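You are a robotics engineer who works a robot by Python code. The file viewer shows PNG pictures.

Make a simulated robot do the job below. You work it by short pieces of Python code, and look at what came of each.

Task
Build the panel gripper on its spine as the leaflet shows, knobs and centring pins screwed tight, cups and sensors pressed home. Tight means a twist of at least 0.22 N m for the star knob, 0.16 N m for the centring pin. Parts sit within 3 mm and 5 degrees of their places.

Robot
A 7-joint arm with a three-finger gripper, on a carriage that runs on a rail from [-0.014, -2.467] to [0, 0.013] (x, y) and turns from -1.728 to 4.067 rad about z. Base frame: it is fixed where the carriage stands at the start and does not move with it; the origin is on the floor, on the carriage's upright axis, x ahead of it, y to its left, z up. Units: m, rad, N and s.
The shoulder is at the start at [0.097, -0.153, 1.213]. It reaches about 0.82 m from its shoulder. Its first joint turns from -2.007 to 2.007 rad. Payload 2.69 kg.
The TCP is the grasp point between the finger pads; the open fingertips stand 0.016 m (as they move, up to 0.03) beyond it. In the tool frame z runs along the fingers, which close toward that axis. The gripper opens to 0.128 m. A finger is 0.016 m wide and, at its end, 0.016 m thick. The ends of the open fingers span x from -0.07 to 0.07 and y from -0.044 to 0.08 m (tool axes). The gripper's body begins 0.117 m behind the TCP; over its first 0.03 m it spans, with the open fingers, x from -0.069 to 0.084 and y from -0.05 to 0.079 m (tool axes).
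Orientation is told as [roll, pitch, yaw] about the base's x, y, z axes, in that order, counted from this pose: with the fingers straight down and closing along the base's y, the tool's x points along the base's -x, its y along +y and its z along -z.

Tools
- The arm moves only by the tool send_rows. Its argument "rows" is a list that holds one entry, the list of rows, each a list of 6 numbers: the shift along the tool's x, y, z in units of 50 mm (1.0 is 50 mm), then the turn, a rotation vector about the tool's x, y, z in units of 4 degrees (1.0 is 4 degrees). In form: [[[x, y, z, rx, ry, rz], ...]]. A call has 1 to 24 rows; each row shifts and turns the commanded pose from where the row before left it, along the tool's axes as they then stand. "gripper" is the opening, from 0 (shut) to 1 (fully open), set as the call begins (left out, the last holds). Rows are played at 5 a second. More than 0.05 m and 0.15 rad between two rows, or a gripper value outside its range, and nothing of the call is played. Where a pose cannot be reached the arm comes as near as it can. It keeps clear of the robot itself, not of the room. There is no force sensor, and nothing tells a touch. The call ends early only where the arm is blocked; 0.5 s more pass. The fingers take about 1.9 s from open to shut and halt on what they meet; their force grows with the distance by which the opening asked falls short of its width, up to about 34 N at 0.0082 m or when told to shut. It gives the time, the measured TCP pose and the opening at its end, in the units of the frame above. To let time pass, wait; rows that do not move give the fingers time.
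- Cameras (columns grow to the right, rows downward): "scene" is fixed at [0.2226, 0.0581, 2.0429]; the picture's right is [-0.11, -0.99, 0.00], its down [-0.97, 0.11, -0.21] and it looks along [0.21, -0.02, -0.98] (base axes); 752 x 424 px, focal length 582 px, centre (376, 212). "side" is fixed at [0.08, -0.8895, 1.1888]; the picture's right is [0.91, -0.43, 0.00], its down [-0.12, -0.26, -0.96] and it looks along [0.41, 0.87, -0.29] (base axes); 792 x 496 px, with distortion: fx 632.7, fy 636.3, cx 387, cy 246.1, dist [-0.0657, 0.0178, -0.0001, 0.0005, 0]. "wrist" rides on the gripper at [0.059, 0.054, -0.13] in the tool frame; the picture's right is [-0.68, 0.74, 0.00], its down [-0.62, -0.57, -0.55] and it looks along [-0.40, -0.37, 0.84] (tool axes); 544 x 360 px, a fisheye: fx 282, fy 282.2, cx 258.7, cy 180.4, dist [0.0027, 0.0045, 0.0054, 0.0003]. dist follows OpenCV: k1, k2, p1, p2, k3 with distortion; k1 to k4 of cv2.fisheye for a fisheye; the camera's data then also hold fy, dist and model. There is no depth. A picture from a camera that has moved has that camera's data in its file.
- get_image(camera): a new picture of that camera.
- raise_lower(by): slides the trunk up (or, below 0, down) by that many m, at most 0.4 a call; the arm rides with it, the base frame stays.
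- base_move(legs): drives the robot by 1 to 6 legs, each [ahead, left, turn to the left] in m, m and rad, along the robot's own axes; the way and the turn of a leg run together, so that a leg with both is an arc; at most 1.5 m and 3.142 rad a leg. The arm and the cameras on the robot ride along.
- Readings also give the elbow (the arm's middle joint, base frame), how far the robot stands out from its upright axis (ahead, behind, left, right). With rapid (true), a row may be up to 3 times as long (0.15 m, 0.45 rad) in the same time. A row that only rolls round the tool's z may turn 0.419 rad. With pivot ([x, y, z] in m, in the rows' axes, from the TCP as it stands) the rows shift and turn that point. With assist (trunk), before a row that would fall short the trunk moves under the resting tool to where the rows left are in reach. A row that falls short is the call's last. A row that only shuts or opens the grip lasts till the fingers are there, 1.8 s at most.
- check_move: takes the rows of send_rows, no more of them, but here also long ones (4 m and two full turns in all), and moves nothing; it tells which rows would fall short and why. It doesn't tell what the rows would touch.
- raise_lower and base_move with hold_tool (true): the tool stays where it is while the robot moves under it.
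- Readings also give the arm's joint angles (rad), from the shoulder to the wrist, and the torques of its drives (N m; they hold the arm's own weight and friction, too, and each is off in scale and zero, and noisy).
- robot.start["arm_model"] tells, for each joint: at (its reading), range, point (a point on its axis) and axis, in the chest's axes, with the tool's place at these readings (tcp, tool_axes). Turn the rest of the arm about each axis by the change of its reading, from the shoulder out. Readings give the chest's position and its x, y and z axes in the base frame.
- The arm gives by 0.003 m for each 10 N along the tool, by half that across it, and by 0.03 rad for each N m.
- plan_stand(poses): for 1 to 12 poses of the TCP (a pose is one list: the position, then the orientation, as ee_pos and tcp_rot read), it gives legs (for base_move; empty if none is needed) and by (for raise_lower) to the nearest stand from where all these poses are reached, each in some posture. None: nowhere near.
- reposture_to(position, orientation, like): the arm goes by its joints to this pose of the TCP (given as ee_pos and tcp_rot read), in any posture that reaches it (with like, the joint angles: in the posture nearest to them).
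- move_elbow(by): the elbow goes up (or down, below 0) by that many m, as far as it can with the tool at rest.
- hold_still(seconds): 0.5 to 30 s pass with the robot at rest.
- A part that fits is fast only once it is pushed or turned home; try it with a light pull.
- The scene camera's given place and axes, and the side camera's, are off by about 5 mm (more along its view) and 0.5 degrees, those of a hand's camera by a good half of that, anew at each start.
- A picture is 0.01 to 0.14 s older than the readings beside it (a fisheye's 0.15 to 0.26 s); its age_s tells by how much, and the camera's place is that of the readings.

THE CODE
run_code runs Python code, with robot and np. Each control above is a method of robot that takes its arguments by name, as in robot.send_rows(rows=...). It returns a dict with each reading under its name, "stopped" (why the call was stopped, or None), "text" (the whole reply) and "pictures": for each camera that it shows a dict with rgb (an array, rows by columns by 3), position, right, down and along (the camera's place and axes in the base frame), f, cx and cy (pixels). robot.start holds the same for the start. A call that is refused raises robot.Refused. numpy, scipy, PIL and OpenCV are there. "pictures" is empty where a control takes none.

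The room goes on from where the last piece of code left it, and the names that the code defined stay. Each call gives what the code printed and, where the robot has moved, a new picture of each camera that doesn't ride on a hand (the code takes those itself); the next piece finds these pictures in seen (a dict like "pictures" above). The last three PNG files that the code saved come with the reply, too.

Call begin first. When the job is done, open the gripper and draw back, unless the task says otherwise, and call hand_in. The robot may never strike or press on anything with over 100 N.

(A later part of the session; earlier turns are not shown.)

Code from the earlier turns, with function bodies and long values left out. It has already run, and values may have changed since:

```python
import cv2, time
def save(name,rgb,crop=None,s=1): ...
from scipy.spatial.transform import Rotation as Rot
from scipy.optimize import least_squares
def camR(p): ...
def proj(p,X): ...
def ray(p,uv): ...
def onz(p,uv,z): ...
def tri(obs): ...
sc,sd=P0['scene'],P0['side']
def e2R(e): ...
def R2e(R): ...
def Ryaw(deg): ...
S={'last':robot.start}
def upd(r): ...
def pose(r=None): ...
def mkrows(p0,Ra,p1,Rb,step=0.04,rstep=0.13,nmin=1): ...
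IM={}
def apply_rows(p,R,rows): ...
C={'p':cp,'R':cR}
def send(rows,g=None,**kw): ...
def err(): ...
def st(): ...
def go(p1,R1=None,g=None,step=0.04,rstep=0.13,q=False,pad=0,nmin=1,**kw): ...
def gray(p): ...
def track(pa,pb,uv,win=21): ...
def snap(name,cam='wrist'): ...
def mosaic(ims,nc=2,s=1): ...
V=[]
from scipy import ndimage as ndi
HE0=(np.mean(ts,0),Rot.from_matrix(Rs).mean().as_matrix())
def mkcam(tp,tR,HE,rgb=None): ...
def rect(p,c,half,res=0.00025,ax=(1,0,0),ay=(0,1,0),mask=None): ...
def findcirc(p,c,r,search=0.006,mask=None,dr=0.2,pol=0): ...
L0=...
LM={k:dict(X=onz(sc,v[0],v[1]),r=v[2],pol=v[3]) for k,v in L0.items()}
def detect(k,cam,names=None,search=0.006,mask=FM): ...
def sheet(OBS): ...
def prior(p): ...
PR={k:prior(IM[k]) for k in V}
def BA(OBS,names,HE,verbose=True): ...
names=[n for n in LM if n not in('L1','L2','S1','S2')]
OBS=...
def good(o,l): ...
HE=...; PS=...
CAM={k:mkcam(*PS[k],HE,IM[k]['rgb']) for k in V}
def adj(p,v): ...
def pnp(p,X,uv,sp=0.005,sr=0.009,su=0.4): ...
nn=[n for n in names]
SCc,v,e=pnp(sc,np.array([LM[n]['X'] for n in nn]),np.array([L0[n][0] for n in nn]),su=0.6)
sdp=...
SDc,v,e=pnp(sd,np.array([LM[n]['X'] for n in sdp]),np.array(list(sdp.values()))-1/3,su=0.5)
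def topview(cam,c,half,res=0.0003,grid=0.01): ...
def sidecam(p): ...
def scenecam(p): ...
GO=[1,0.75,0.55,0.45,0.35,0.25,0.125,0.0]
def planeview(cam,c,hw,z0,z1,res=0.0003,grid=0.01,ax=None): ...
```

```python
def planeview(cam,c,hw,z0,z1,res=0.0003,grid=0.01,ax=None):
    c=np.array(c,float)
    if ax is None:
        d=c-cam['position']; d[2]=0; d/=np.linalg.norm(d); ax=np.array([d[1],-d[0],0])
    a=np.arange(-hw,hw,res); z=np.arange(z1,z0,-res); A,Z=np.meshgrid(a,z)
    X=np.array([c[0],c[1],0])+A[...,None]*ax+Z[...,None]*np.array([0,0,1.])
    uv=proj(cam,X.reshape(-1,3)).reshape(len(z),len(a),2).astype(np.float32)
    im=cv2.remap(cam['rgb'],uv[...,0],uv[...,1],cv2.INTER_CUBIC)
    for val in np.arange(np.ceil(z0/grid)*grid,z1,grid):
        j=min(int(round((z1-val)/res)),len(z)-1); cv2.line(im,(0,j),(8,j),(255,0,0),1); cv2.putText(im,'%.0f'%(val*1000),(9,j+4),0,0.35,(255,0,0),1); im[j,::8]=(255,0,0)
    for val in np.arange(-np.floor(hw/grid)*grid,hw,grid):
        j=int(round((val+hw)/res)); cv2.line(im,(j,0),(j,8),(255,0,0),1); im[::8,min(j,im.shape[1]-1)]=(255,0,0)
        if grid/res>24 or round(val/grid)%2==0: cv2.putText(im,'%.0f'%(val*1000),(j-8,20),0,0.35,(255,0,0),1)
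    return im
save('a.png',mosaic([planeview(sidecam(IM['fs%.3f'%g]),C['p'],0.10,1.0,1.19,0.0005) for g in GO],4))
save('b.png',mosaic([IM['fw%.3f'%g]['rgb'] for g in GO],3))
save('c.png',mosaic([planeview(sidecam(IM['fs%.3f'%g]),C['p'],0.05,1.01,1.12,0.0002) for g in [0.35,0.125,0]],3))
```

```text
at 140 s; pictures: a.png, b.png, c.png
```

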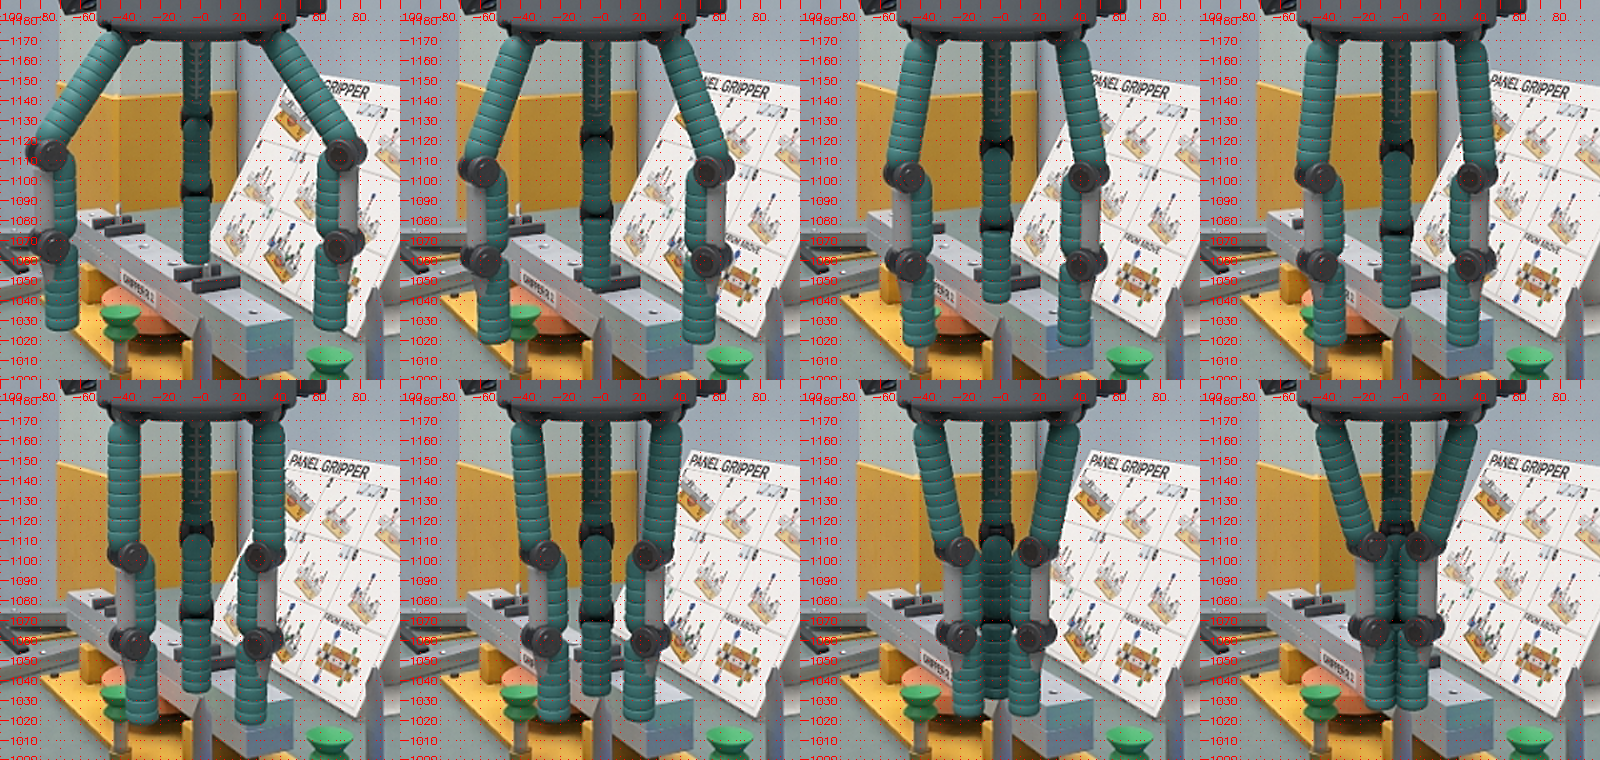

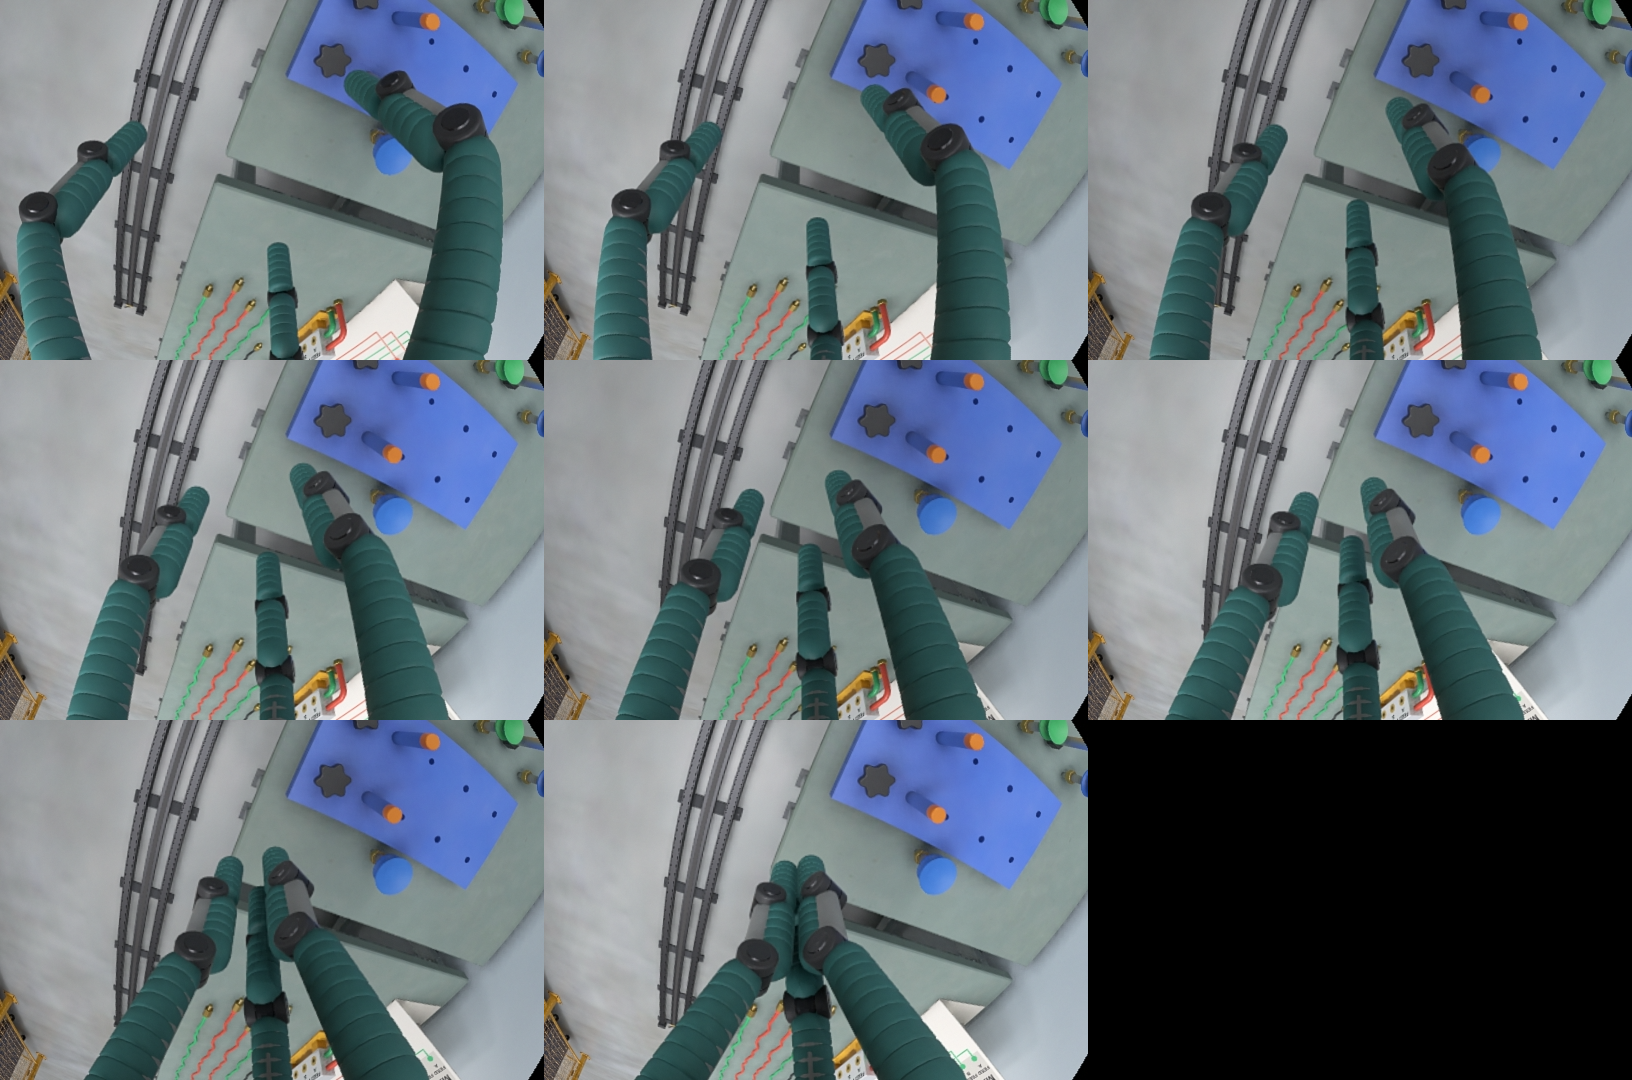

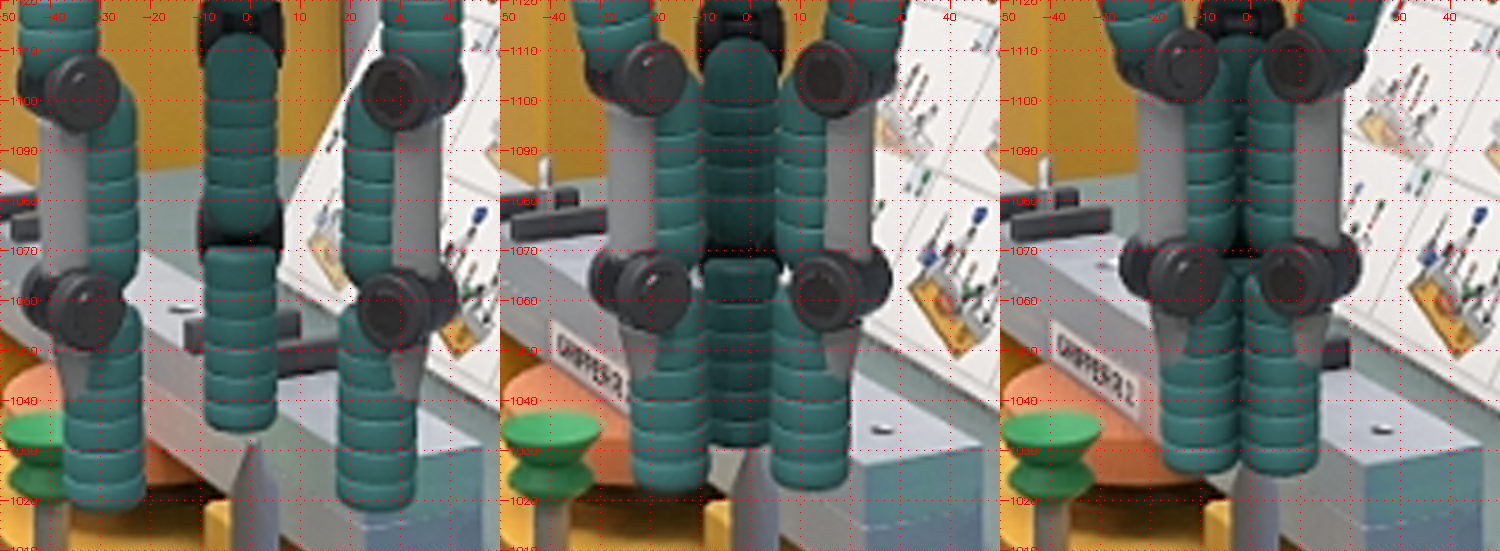

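```python
DZ=-0.0053
HE=(HE[0]+[0,0,-DZ],HE[1])
for n in names: LM[n]['X']=LM[n]['X']+[0,0,DZ]
SCc['position']=SCc['position']+[0,0,DZ]; SDc['position']=SDc['position']+[0,0,DZ]
CAM={k:mkcam(*PS[k],HE,IM[k]['rgb']) for k in V}
def circ(c,r,R=np.eye(3),n=48):
    t=np.linspace(0,2*np.pi,n); return np.array(c)+r*(np.cos(t)[:,None]*R[:,0]+np.sin(t)[:,None]*R[:,1])
def over(cam,polys,crop=None,s=3,col=(255,0,0)):
    rgb=cam['rgb']; crop=crop or (0,0,rgb.shape[1],rgb.shape[0])
    M=np.array([[s,0,-crop[0]*s],[0,s,-crop[1]*s]],float)
    im=cv2.warpAffine(rgb,M,(int((crop[2]-crop[0])*s),int((crop[3]-crop[1])*s)),flags=cv2.INTER_CUBIC)
    for P in polys:
        c=col
        if isinstance(P,tuple): P,c=P
        uv=(proj(cam,P)-crop[:2])*s
        if len(uv)==1: cv2.drawMarker(im,tuple(int(round(x)) for x in uv[0]),c,cv2.MARKER_CROSS,9,1)
        else: cv2.polylines(im,[np.round(uv*16).astype(np.int32)],False,c,1,cv2.LINE_AA,4)
    return im
def toolcam(rgb): return mkcam(np.zeros(3),np.eye(3),HE,rgb)
def tipz(w): 
    return 0.030-0.075+np.sqrt(0.075**2-((w-0.046)/2*1.05)**2)
def fingers(w,z=None):
    rho=w/2+0.008; z=tipz(w) if z is None else z
    return [circ([rho*np.cos(a),rho*np.sin(a),z-0.002],0.008) for a in np.radians([90,-30,210])]
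print([round(tipz(w),4) for w in (0.128,0.096,0.07,0.045,0.016,0.002)])
save('a.png',over(toolcam(IM['fw1.000']['rgb']),fingers(0.1282,0.016),(90,50,420,280),4))
save('b.png',over(toolcam(IM['fw0.350']['rgb']),fingers(0.0445,0.030),(170,80,370,230),6))
save('c.png',mosaic([over(sidecam(IM['fs%.3f'%g]),[IM['fs%.3f'%g]['tcp']+P@IM['fs%.3f'%g]['cR'].T for P in fingers(IM['fs%.3f'%g]['w'])],(280,190,510,290),3) for g in [1,0.75,0.55,0.35,0.125,0]],2))
```

```text
[np.float64(0.0164), np.float64(0.0253), np.float64(0.0289), np.float64(0.03), np.float64(0.0283), np.float64(0.0264)]
at 140 s; pictures: a.png, b.png, c.png
```

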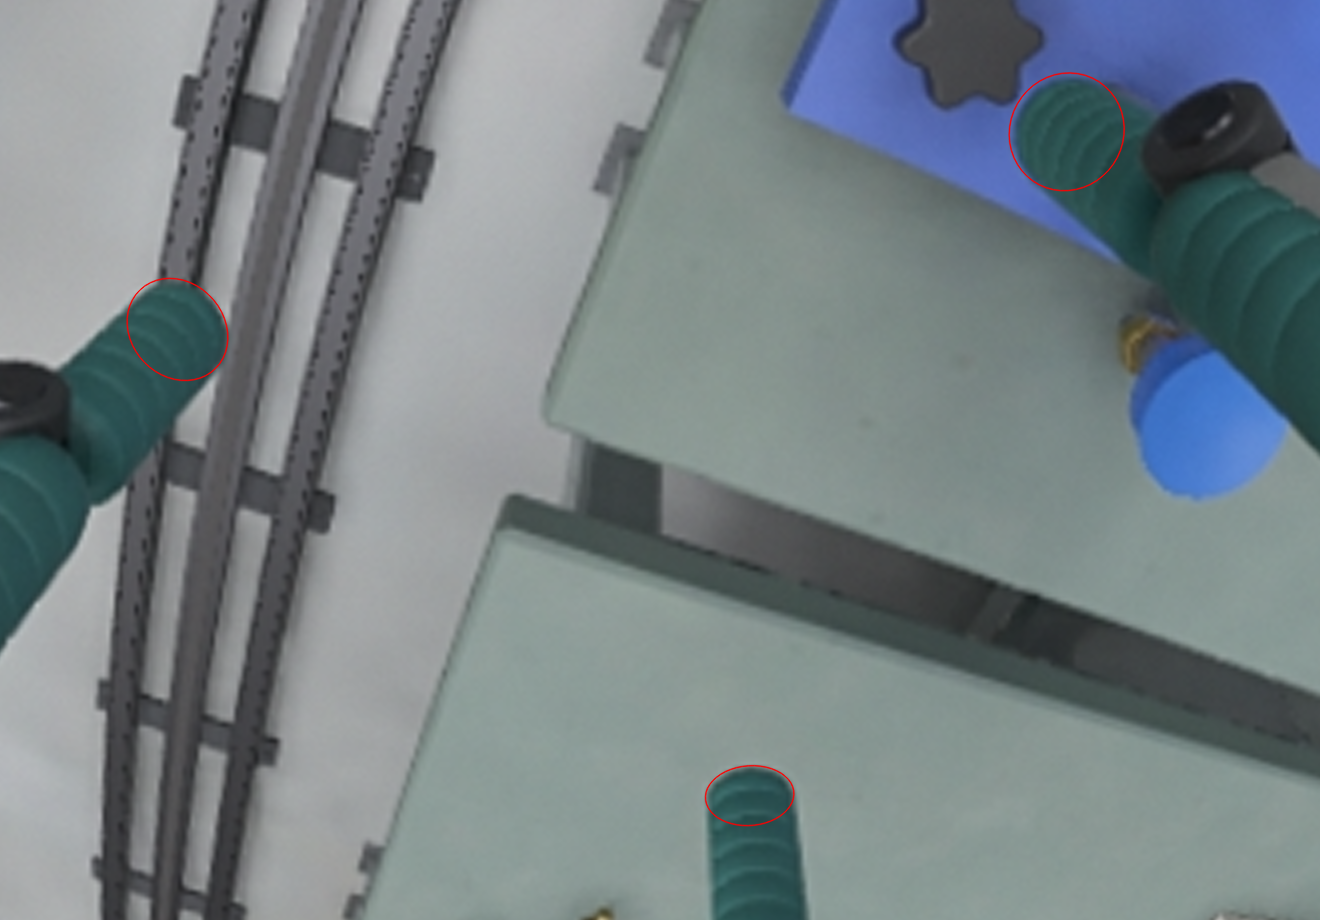

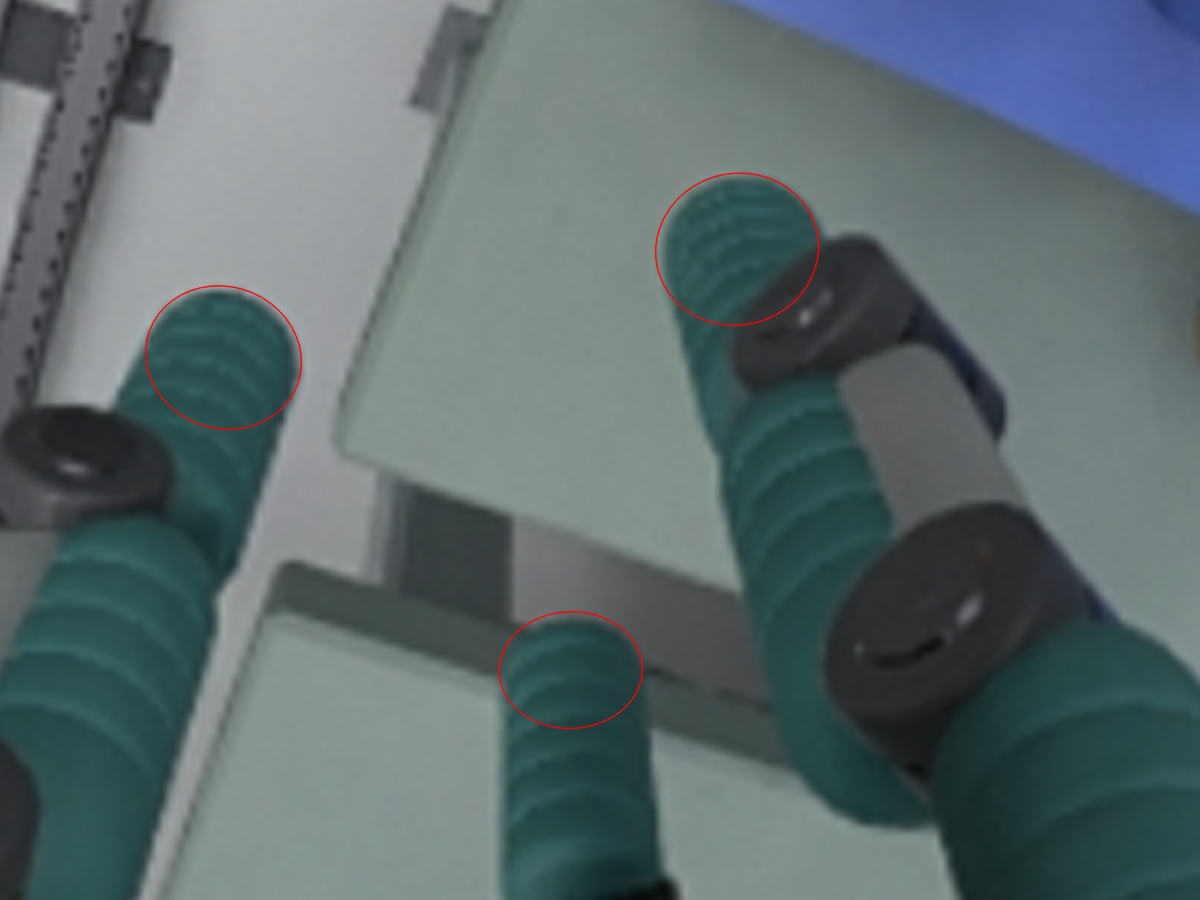

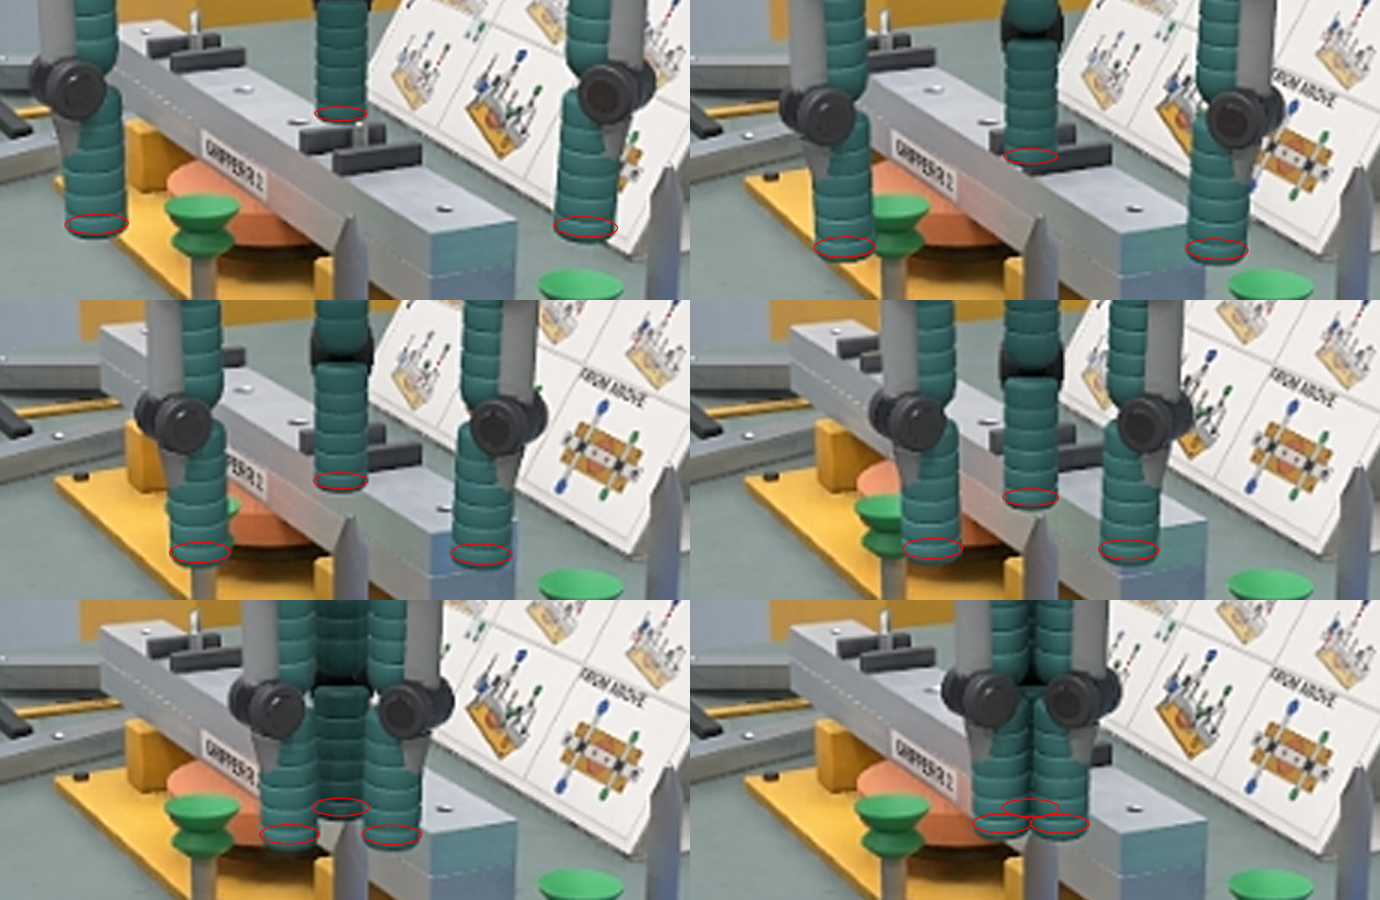

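```python
sd0=sidecam(sd)
# B2 by free search
ob=[]
for k in V:
    LM['B2']['r']=0.027; LM['B2']['X'][2]=0.8827
    o=detect(k,CAM[k],['B2'],search=0.008)
    if o: print(k,o['B2']['X'],o['B2']['r'],o['B2']['rms'],o['B2']['frac']); ob.append(o['B2']['X'])
LM['B2']['X']=np.median(ob,0); print(LM['B2'])
pinobs={'P1':[('v14',(275,110)),('v15',(815-544,92)),('v16',(1301-1088,58))],'P2':[('v23',(247,81)),('v17',(226,499-360)),('v18',(618-544,451-360)),('v20',(435,762-720))]}
for n,o in pinobs.items(): print(n,tri([(CAM[k],uv) for k,uv in o]))
items=[('knob',[0.3677,-0.385]),('sB',LM['sB']['X'][:2]),('P2',[0.44,-0.1745]),('B2',LM['B2']['X'][:2]),('G2',LM['G2']['X'][:2]),('B1',LM['B1']['X'][:2]),('stud',[0.52,-0.021]),('P1',[0.611,-0.174])]
save('a.png',mosaic([planeview(sd0,[c[0],c[1],0],0.035,0.79,0.945,0.0002) for n,c in items[:4]],4))
save('b.png',mosaic([planeview(sd0,[c[0],c[1],0],0.035,0.79,0.945,0.0002) for n,c in items[4:]],4))
```

```text
v16 [ 0.4891 -0.4553  0.8827] 0.027296351558524133 0.6964105605518841 1.0
v18 [ 0.4891 -0.4548  0.8827] 0.027098859341718375 0.3161977280048098 0.7291666666666666
v19 [ 0.4891 -0.4547  0.8827] 0.027047885598084156 0.4104884244360314 1.0
v20 [ 0.4896 -0.4548  0.8827] 0.027029608999713142 0.45010515771191995 1.0
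v21 [ 0.4895 -0.4545  0.8827] 0.027047118762538257 0.7899383415450497 0.8958333333333334
v23 [ 0.4894 -0.4546  0.8827] 0.02720616902079099 0.6231578812391917 1.0
{'X': array([ 0.4893, -0.4548,  0.8827]), 'r': 0.027, 'pol': 0}
P1 (array([ 0.6092, -0.1756,  0.9226]), [array([-0.5, -0.2]), array([-0.9,  0.7]), array([-1. , -1.3])])
P2 (array([ 0.4372, -0.1778,  0.9251]), [array([0.5, 1.1]), array([-1.7,  0.5]), array([1., 1.]), array([-0.7,  1.1])])
at 140 s; pictures: a.png, b.png
```

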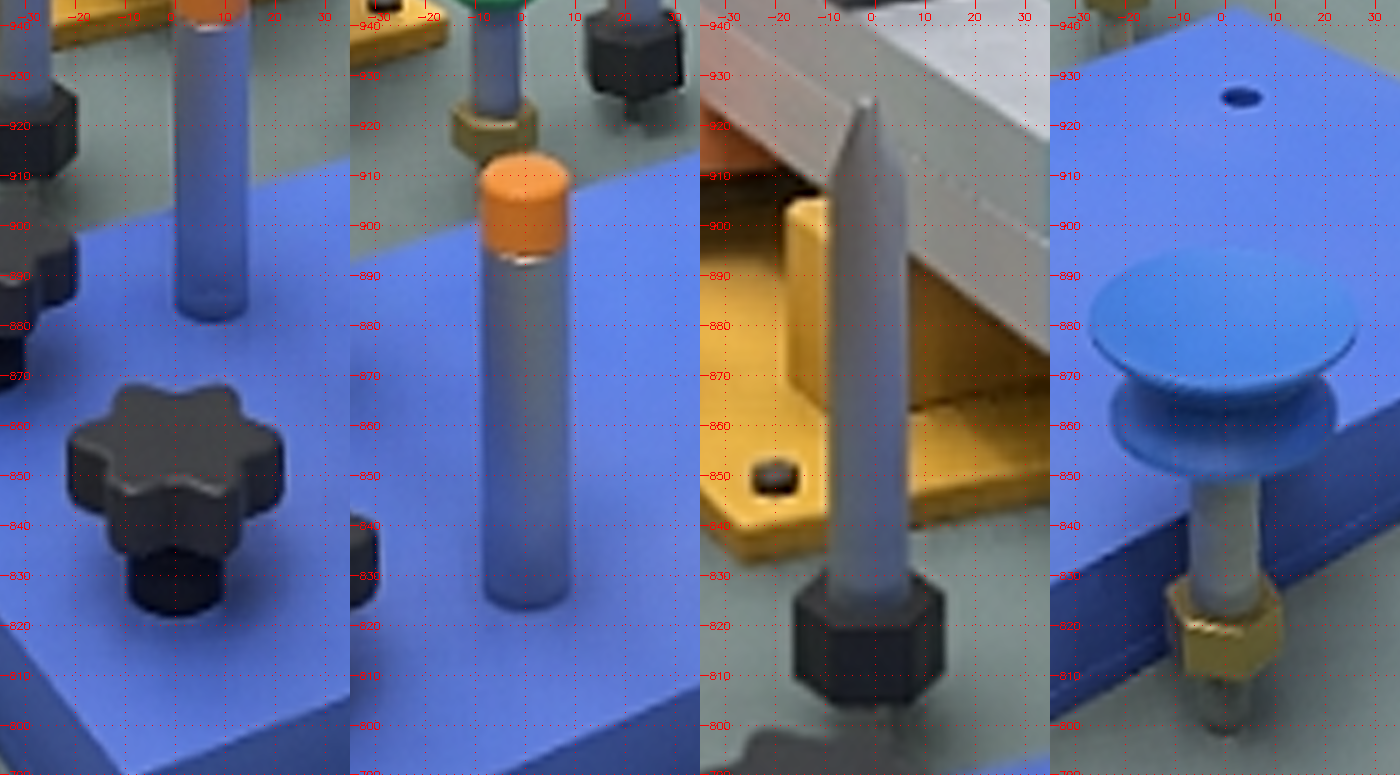

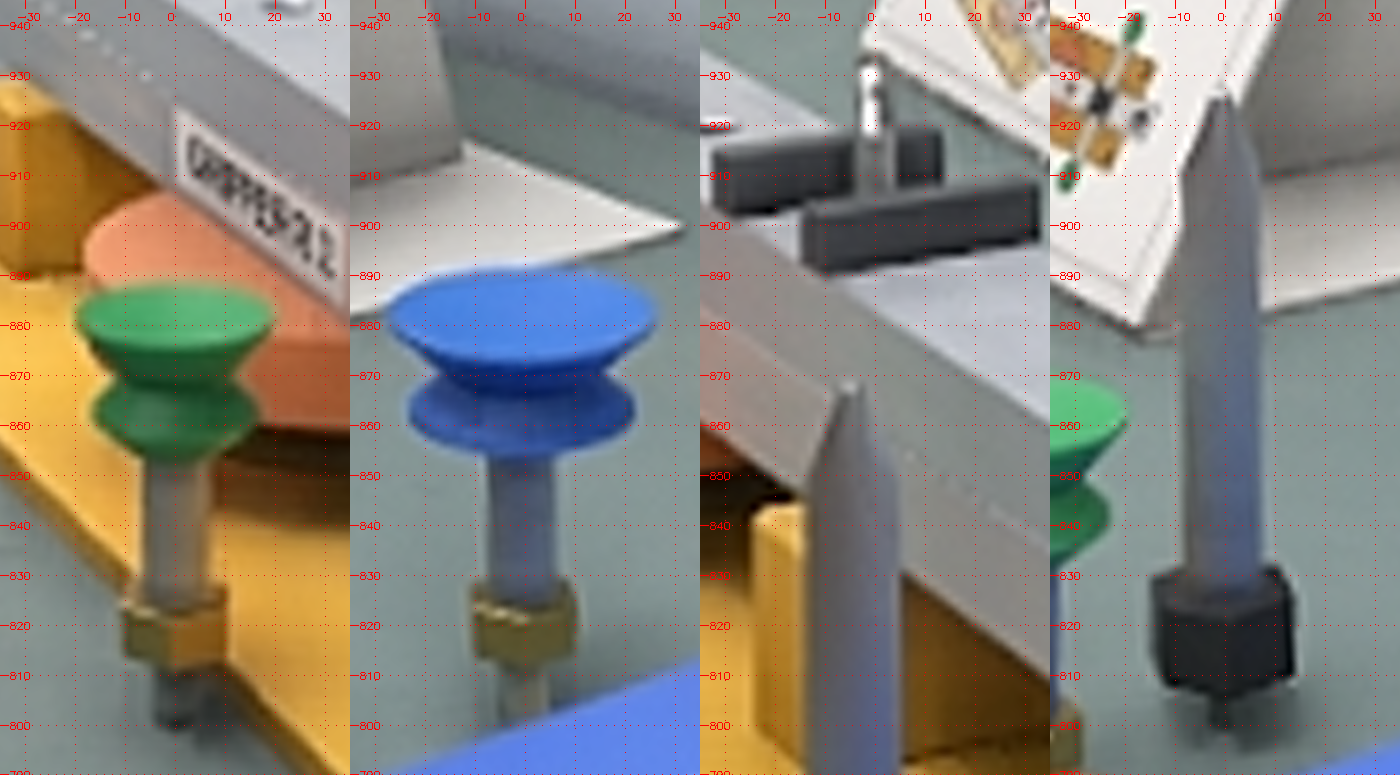

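```python
def fmask(w):
    cam=toolcam(None); M=np.zeros((360,544),np.uint8); rho=w/2+0.008; zt=tipz(w)
    for a in np.radians([90,-30,210]):
        u=np.array([np.cos(a),np.sin(a),0]); sp=[]
        for z in np.arange(zt-0.004,zt-0.085,-0.003): sp.append((u*rho+[0,0,z],0.0095))
        for z in np.arange(zt-0.04,zt-0.087,-0.003): sp.append((u*(rho+0.007)+[0,0,z],0.0125))
        for t in np.linspace(0,1,20): sp.append(((1-t)*(u*(rho+0.008)+[0,0,zt-0.085])+t*(u*0.038+[0,0,-0.125]),0.0115))
        for c,r in sp:
            d=np.linalg.norm(c-cam['position']); uv=proj(cam,c)[0]
            if np.abs(uv).max()<3000: cv2.circle(M,(int(uv[0]),int(uv[1])),int(282*np.arcsin(min(1,r/d))*1.03),1,-1)
    return M>0
FIX=['hL','hS1','hS2','hR','b1','b2','b3','b4','t1','t2','t3','t4','t5','t6']
def loc(k,use=None,verbose=True,search=0.003):
    p=IM[k]; tp,tR=prior(p); tp=(2*tp+0*p['cp'])/2
    M=fmask(p['w']); use=FIX if use is None else use
    cam=mkcam(tp,tR,HE,p['rgb']); o=detect(k,cam,use,search=search,mask=M) if use else {}
    o={n:v for n,v in o.items() if good(v,LM[n]) and abs(v['r']-LM[n]['r'])<0.0005 and np.linalg.norm(v['X']-LM[n]['X'])<0.004}
    un=lambda v:(tp+v[:3]*1e-3,Rot.from_rotvec(np.radians(0.1)*v[3:]).as_matrix()@tR)
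    e=[]
    if o:
        X=np.array([LM[n]['X'] for n in o]); uv=np.array([o[n]['uv'] for n in o])
        f=lambda v:np.r_[((proj(mkcam(*un(v),HE),X)-uv)/0.2).ravel(),v[:3]/0.6,v[3:]/0.7]
        s=least_squares(f,np.zeros(6),loss='soft_l1'); tp,tR=un(s.x); e=np.linalg.norm(proj(mkcam(tp,tR,HE),X)-uv,axis=1)
    cam=mkcam(tp,tR,HE,p['rgb']); cam['tp']=tp; cam['tR']=tR; cam['mask']=M; CAM[k]=cam
    if verbose: print(k,'tcp',tp,'rot',np.degrees(R2e(tR)).round(2),'d_cmd',((tp-p['cp'])*1000).round(1),list(o),np.round(e,1))
    return cam
def look(k,use=None,**kw):
    snap(k); return loc(k,use,**kw)
def edges(cam,c,ax,offs,ss,search=0.003,nrm=np.array([0,0,1.])):
    # points on edges parallel to ax, at lateral offsets offs, in the plane through c
    ay=np.cross(nrm,ax); out=[]
    img=cam['rgb'].astype(np.float32); d=np.arange(-search,search,0.0001)
    for o in offs:
        pts=[]
        for s in ss:
            X=c+ax*s+ay*(o+d)[:,None]; uv=proj(cam,X)
            if uv.min()<2 or uv[:,0].max()>img.shape[1]-3 or uv[:,1].max()>img.shape[0]-3: continue
            if cam.get('mask') is not None and cam['mask'][uv[:,1].astype(int),uv[:,0].astype(int)].any(): continue
            v=cv2.remap(img,uv[:,:1].astype(np.float32),uv[:,1:].astype(np.float32),cv2.INTER_CUBIC)[:,0]
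            g=np.linalg.norm(ndi.gaussian_filter1d(v,3,axis=0,order=1),axis=1); W=np.maximum(g-0.7*g.max(),0)
            pts.append((s,o+(W*d).sum()/W.sum()))
        pts=np.array(pts)
        if len(pts)>3:
            s_=least_squares(lambda v:(v[0]+v[1]*pts[:,0]-pts[:,1])*1000,[o,0],loss='cauchy',f_scale=0.15,x_scale=[1e-3,1e-2])
            out.append((round(s_.x[0]*1000,2),round(np.degrees(s_.x[1]),2),len(pts),round(float(np.median(np.abs(s_.fun))),2)))
        else: out.append(None)
    return out
def uvec(deg): return np.array([np.cos(np.radians(deg)),np.sin(np.radians(deg)),0])
for k in ['v25','v26','v31']: print(k,edges(CAM[k],LM['LC']['X'],uvec(18.5),[-0.015,0.015],np.arange(-0.12,0.12,0.004)))
for k in ['v27','v28']: print(k,edges(CAM[k],LM['SC']['X'],uvec(-35),[-0.015,0.015],np.arange(-0.08,0.08,0.004),0.005))
send([[0]*6],0.6)
go([0.42,-0.1,1.05],30,q=True); go([0.42,0.25,1.03],110,q=True)
Rg=Ryaw(198.5); pg=LM['LC']['X']-0.070*Rg[:,0]-0.0077*Rg[:,1]; pg[2]=0.833; print(pg)
go([pg[0],pg[1],0.98],198.5,pad=3)
c=look('g1')
save('a.png',over(c,[circ(LM['LC']['X'],0.0053)]+[pg+P@Rg.T for P in fingers(0.077)],None,2))
save('b.png',(c['rgb']*(1-0.4*c['mask'][...,None])).astype(np.uint8))
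```

```text
v25 [(np.float64(-15.31), np.float64(0.06), 60, 0.11), (np.float64(15.2), np.float64(0.08), 60, 0.12)]
v26 [(np.float64(-15.17), np.float64(0.17), 44, 0.04), (np.float64(15.05), np.float64(0.13), 60, 0.1)]
v31 [(np.float64(-15.32), np.float64(0.25), 44, 0.14), (np.float64(15.09), np.float64(-0.02), 42, 0.18)]
v27 [(np.float64(-15.68), np.float64(-0.33), 40, 0.11), (np.float64(15.61), np.float64(-0.16), 40, 0.14)]
v28 [(np.float64(-15.41), np.float64(-0.87), 40, 0.07), (np.float64(15.53), np.float64(-0.53), 40, 0.05)]
[0.4016 0.3446 0.833 ]
t150 p [0.401  0.3455 0.9803] rot [   0.    -0.2 -161.8] w 0.0763 e [-0.6  0.9  0.3] [-0.05  0.16 -0.3 ] q [-0.06 -1.    0.73  1.78 -0.19  0.74 -2.59]
g1 tcp [0.4024 0.3443 0.9806] rot [   0.03   -0.06 -161.65] d_cmd [ 0.8 -0.2  0.6] ['b2'] [0.1]
at 150 s; pictures: scene, side, a.png, b.png
```

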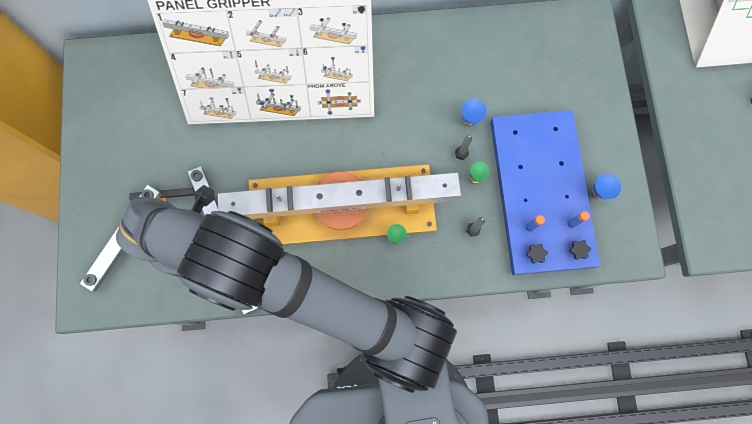

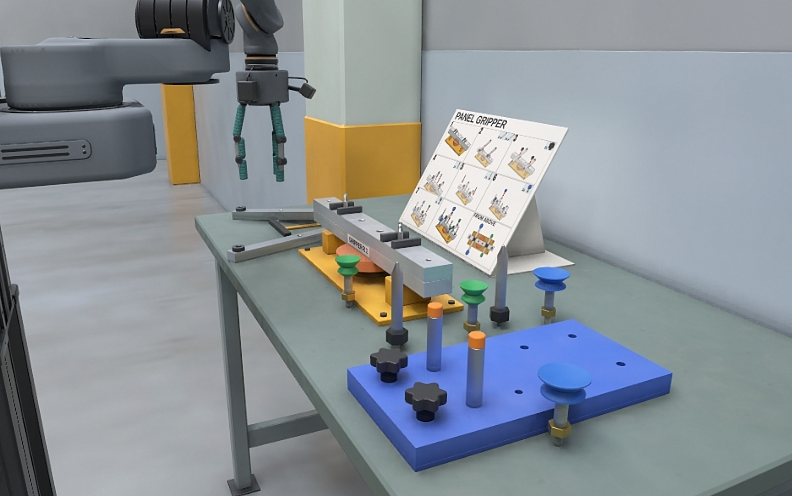

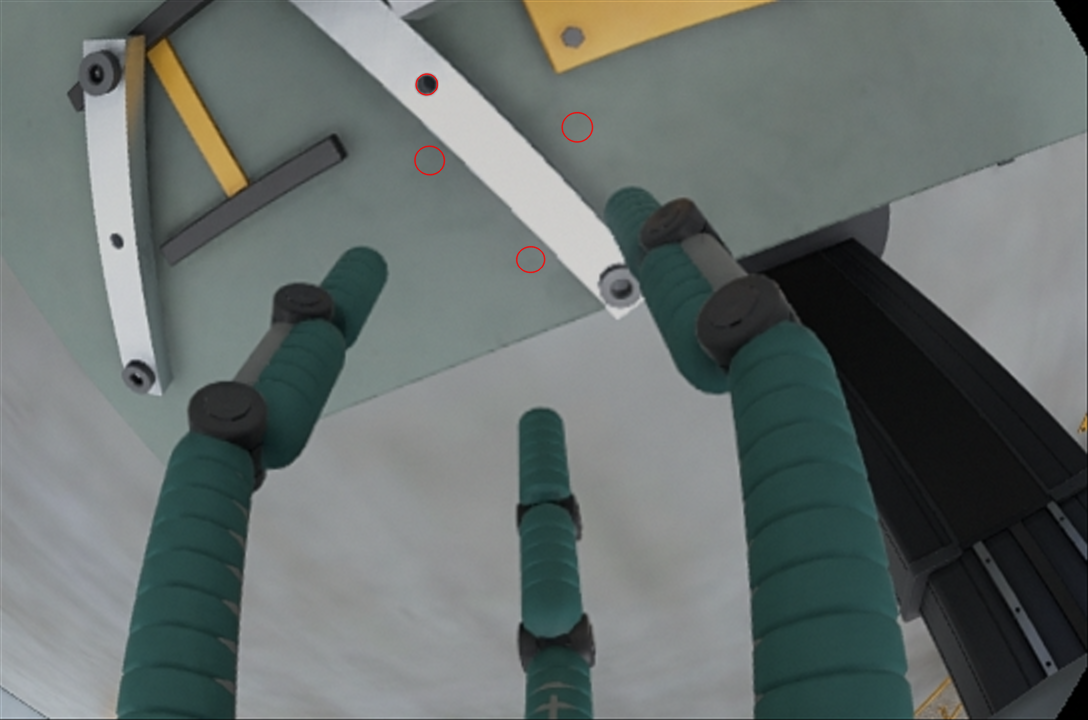

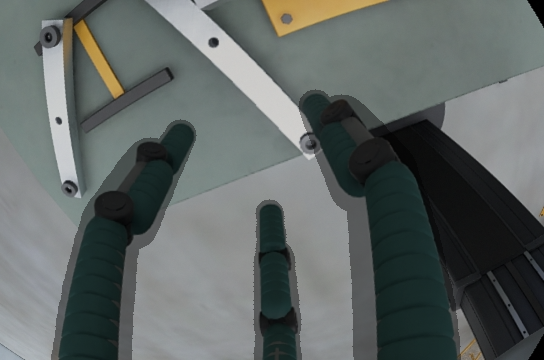

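```python
def tq(): return np.array(S['last']['joint torques'])
go([pg[0],pg[1],0.87],198.6,step=0.02,pad=2); print(tq())
go(pg,step=0.01,pad=3); print(tq())
c=look('g2',['LC','b2'])
for g in [0.45,0.38,0.33,0.25]:
    send([[0]*6]*3,g); st(); print(tq())
c2=look('g3',['b2'])
def heldhole(k,guess,r=0.0053,search=0.004):
    cam=toolcam(IM[k]['rgb']); o=findcirc(cam,guess,r,search,fmask(IM[k]['w']),pol=1)
    print(k,'hole in tool',o['X']*1000,'r %.2f rms %.2f frac %.2f'%(o['r']*1000,o['rms'],o['frac']))
    cam['mask']=fmask(IM[k]['w'])
    print('  edges',edges(cam,o['X'],np.array([1.,0,0]),[-0.015,0.015],np.arange(-0.05,0.09,0.003)))
    return o['X']
heldhole('g2',[0.07,0.0077,0.0123]);heldhole('g3',[0.07,0.0077,0.0123])
save('a.png',mosaic([IM['g2']['rgb'],IM['g3']['rgb']],2,1.5))
```

```text
t151 p [0.4028 0.3462 0.8689] rot [   0.    -0.2 -161.9] w 0.0763 e [ 1.2  1.6 -1.1] [-0.05  0.16 -0.52] q [-0.06 -1.01  1.04  1.71 -0.11  0.45 -2.51]
[ -0.36  -0.68 -14.52  -2.81  -0.03  -0.04   0.08]
t153 p [0.4027 0.3436 0.8324] rot [   0.    -0.2 -161.8] w 0.0763 e [ 1.1 -1.  -0.6] [-0.05  0.16 -0.4 ] q [-0.06 -1.    1.14  1.67 -0.09  0.38 -2.49]
[ -0.58  -0.32 -15.04  -2.78  -0.13   0.02   0.02]
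g2 tcp [0.4035 0.3439 0.8329] rot [   0.03   -0.09 -161.64] d_cmd [ 1.9 -0.7 -0.1] ['b2'] [0.]
t154 p [0.4027 0.3434 0.8325] rot [   0.1   -0.2 -161.3] w 0.0576 e [ 1.1 -1.2 -0.5] [-0.16  0.13  0.11] q [-0.06 -1.    1.14  1.67 -0.1   0.38 -2.5 ]
[ -1.65  -0.23 -14.77  -2.98  -0.09  -0.08   0.06]
t155 p [0.4028 0.3434 0.8325] rot [   0.2   -0.2 -161.3] w 0.0488 e [ 1.2 -1.2 -0.5] [-0.27  0.09  0.11] q [-0.06 -1.    1.14  1.67 -0.1   0.38 -2.5 ]
[ -1.02  -0.16 -14.88  -2.89  -0.09   0.02   0.01]
t156 p [0.403  0.3429 0.8339] rot [   0.2   -0.2 -161.7] w 0.046 e [ 1.4 -1.7  0.9] [-0.27  0.09 -0.29] q [-0.06 -1.    1.14  1.67 -0.1   0.38 -2.49]
[ -2.21  -0.93 -14.97  -3.1   -0.13  -0.19  -0.2 ]
t157 p [0.4025 0.3429 0.8339] rot [   0.2    0.1 -161.9] w 0.0455 e [ 0.9 -1.7  0.9] [-0.13 -0.16 -0.46] q [-0.06 -1.    1.14  1.68 -0.1   0.38 -2.48]
[ -1.58  -0.13 -14.18  -3.39   0.06  -0.22  -0.36]
g3 tcp [0.4035 0.3432 0.834 ] rot [   0.06    0.04 -161.65] d_cmd [ 1.9 -1.4  1. ] ['b2'] [0.]
g2 hole in tool [72.2617  3.5659 12.3   ] r 4.05 rms 0.65 frac 1.00
  edges [(np.float64(-15.46), np.float64(-0.12), 36, 0.68), (np.float64(15.31), np.float64(0.73), 28, 0.59)]
g3 hole in tool [69.4581  6.7749 12.3   ] r 4.72 rms 0.45 frac 1.00
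  edges [(np.float64(-13.32), np.float64(0.4), 35, 0.04), (np.float64(16.76), np.float64(0.41), 28, 0.03)]
at 157 s; pictures: scene, side, a.png
```

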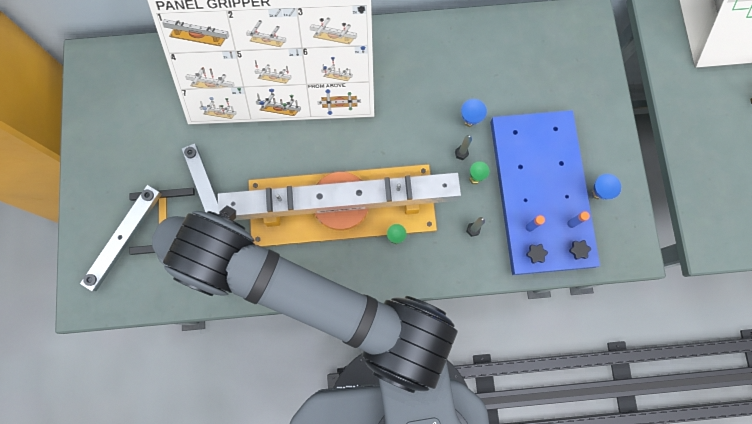

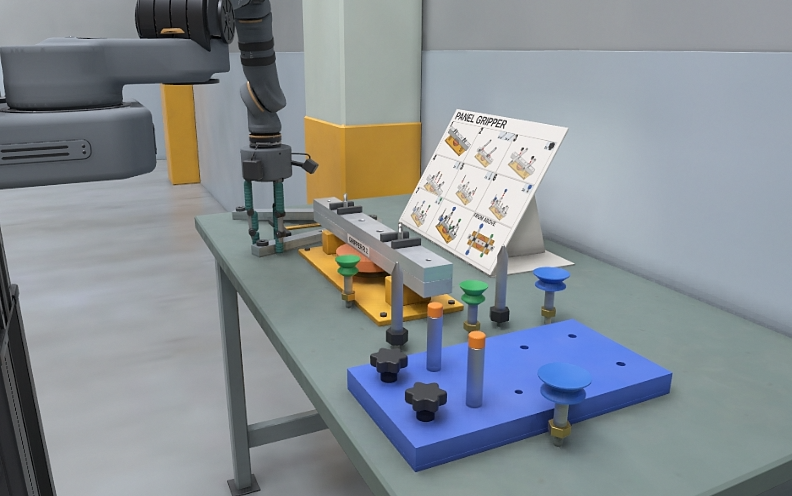

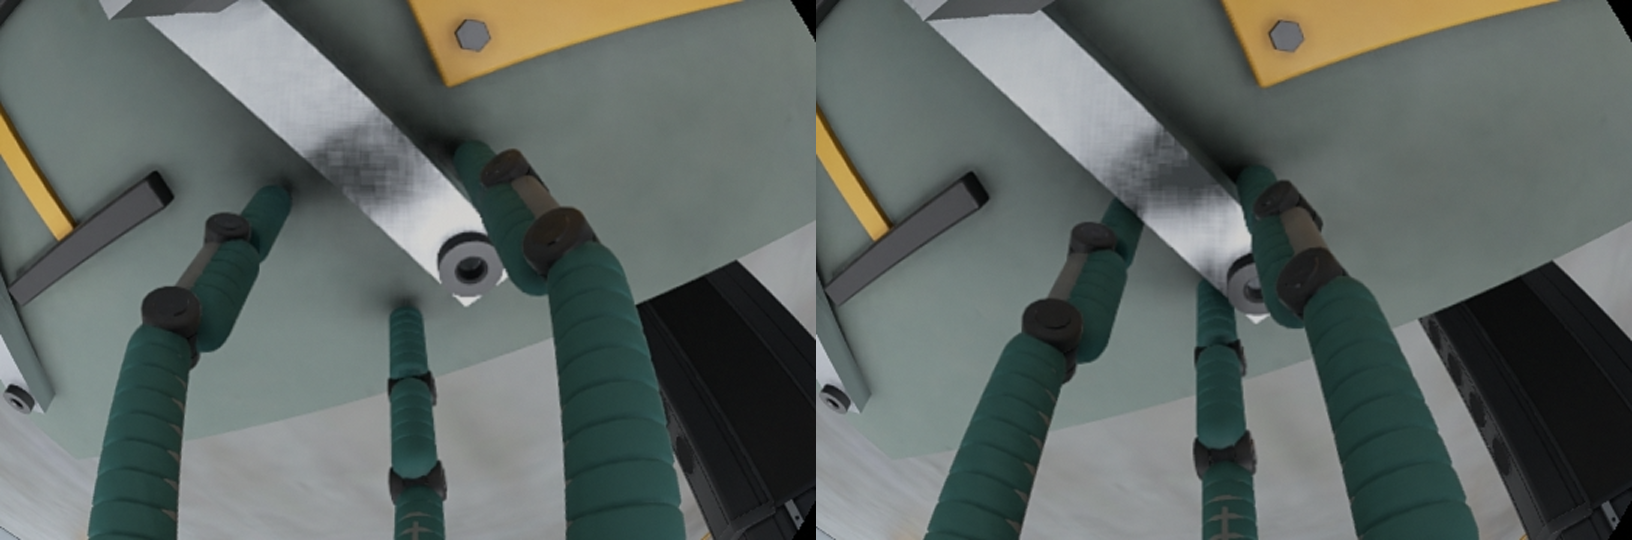

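```python
send([[0]*6]*3,0.40); send([[0]*6]*3,0.55); st()
go([pg[0],pg[1],0.87],step=0.02,q=True); go([pg[0]+0.02,pg[1]+0.04,0.96],step=0.03,pad=3)
c=look('g4')
save('a.png',over(c,[circ(LM['LC']['X'],0.0053),circ(LM['SC']['X'],0.0053)],None,2))
save('b.png',topview(c,LM['LC']['X']+[0.03,0,0],0.18,0.0005))
save('c.png',topview(CAM['g2'],LM['LC']['X']+[0.0,0,0],0.14,0.0004))
```

```text
t159 p [0.403  0.3434 0.8329] rot [   0.2    0.1 -161.7] w 0.07 e [ 1.4 -1.2 -0.1] [-0.14 -0.11 -0.35] q [-0.06 -1.    1.14  1.68 -0.1   0.38 -2.48]
t162 p [0.4218 0.3855 0.9589] rot [   0.2    0.  -161.6] w 0.07 e [ 0.2  0.9 -1.1] [-0.16 -0.05 -0.23] q [-0.17 -0.88  0.86  1.59 -0.22  0.8  -2.62]
g4 tcp [0.4227 0.3856 0.9591] rot [   0.1     0.01 -161.57] d_cmd [ 1.1  1.  -0.9] ['b2'] [0.]
at 162 s; pictures: scene, side, a.png, b.png, c.png
```

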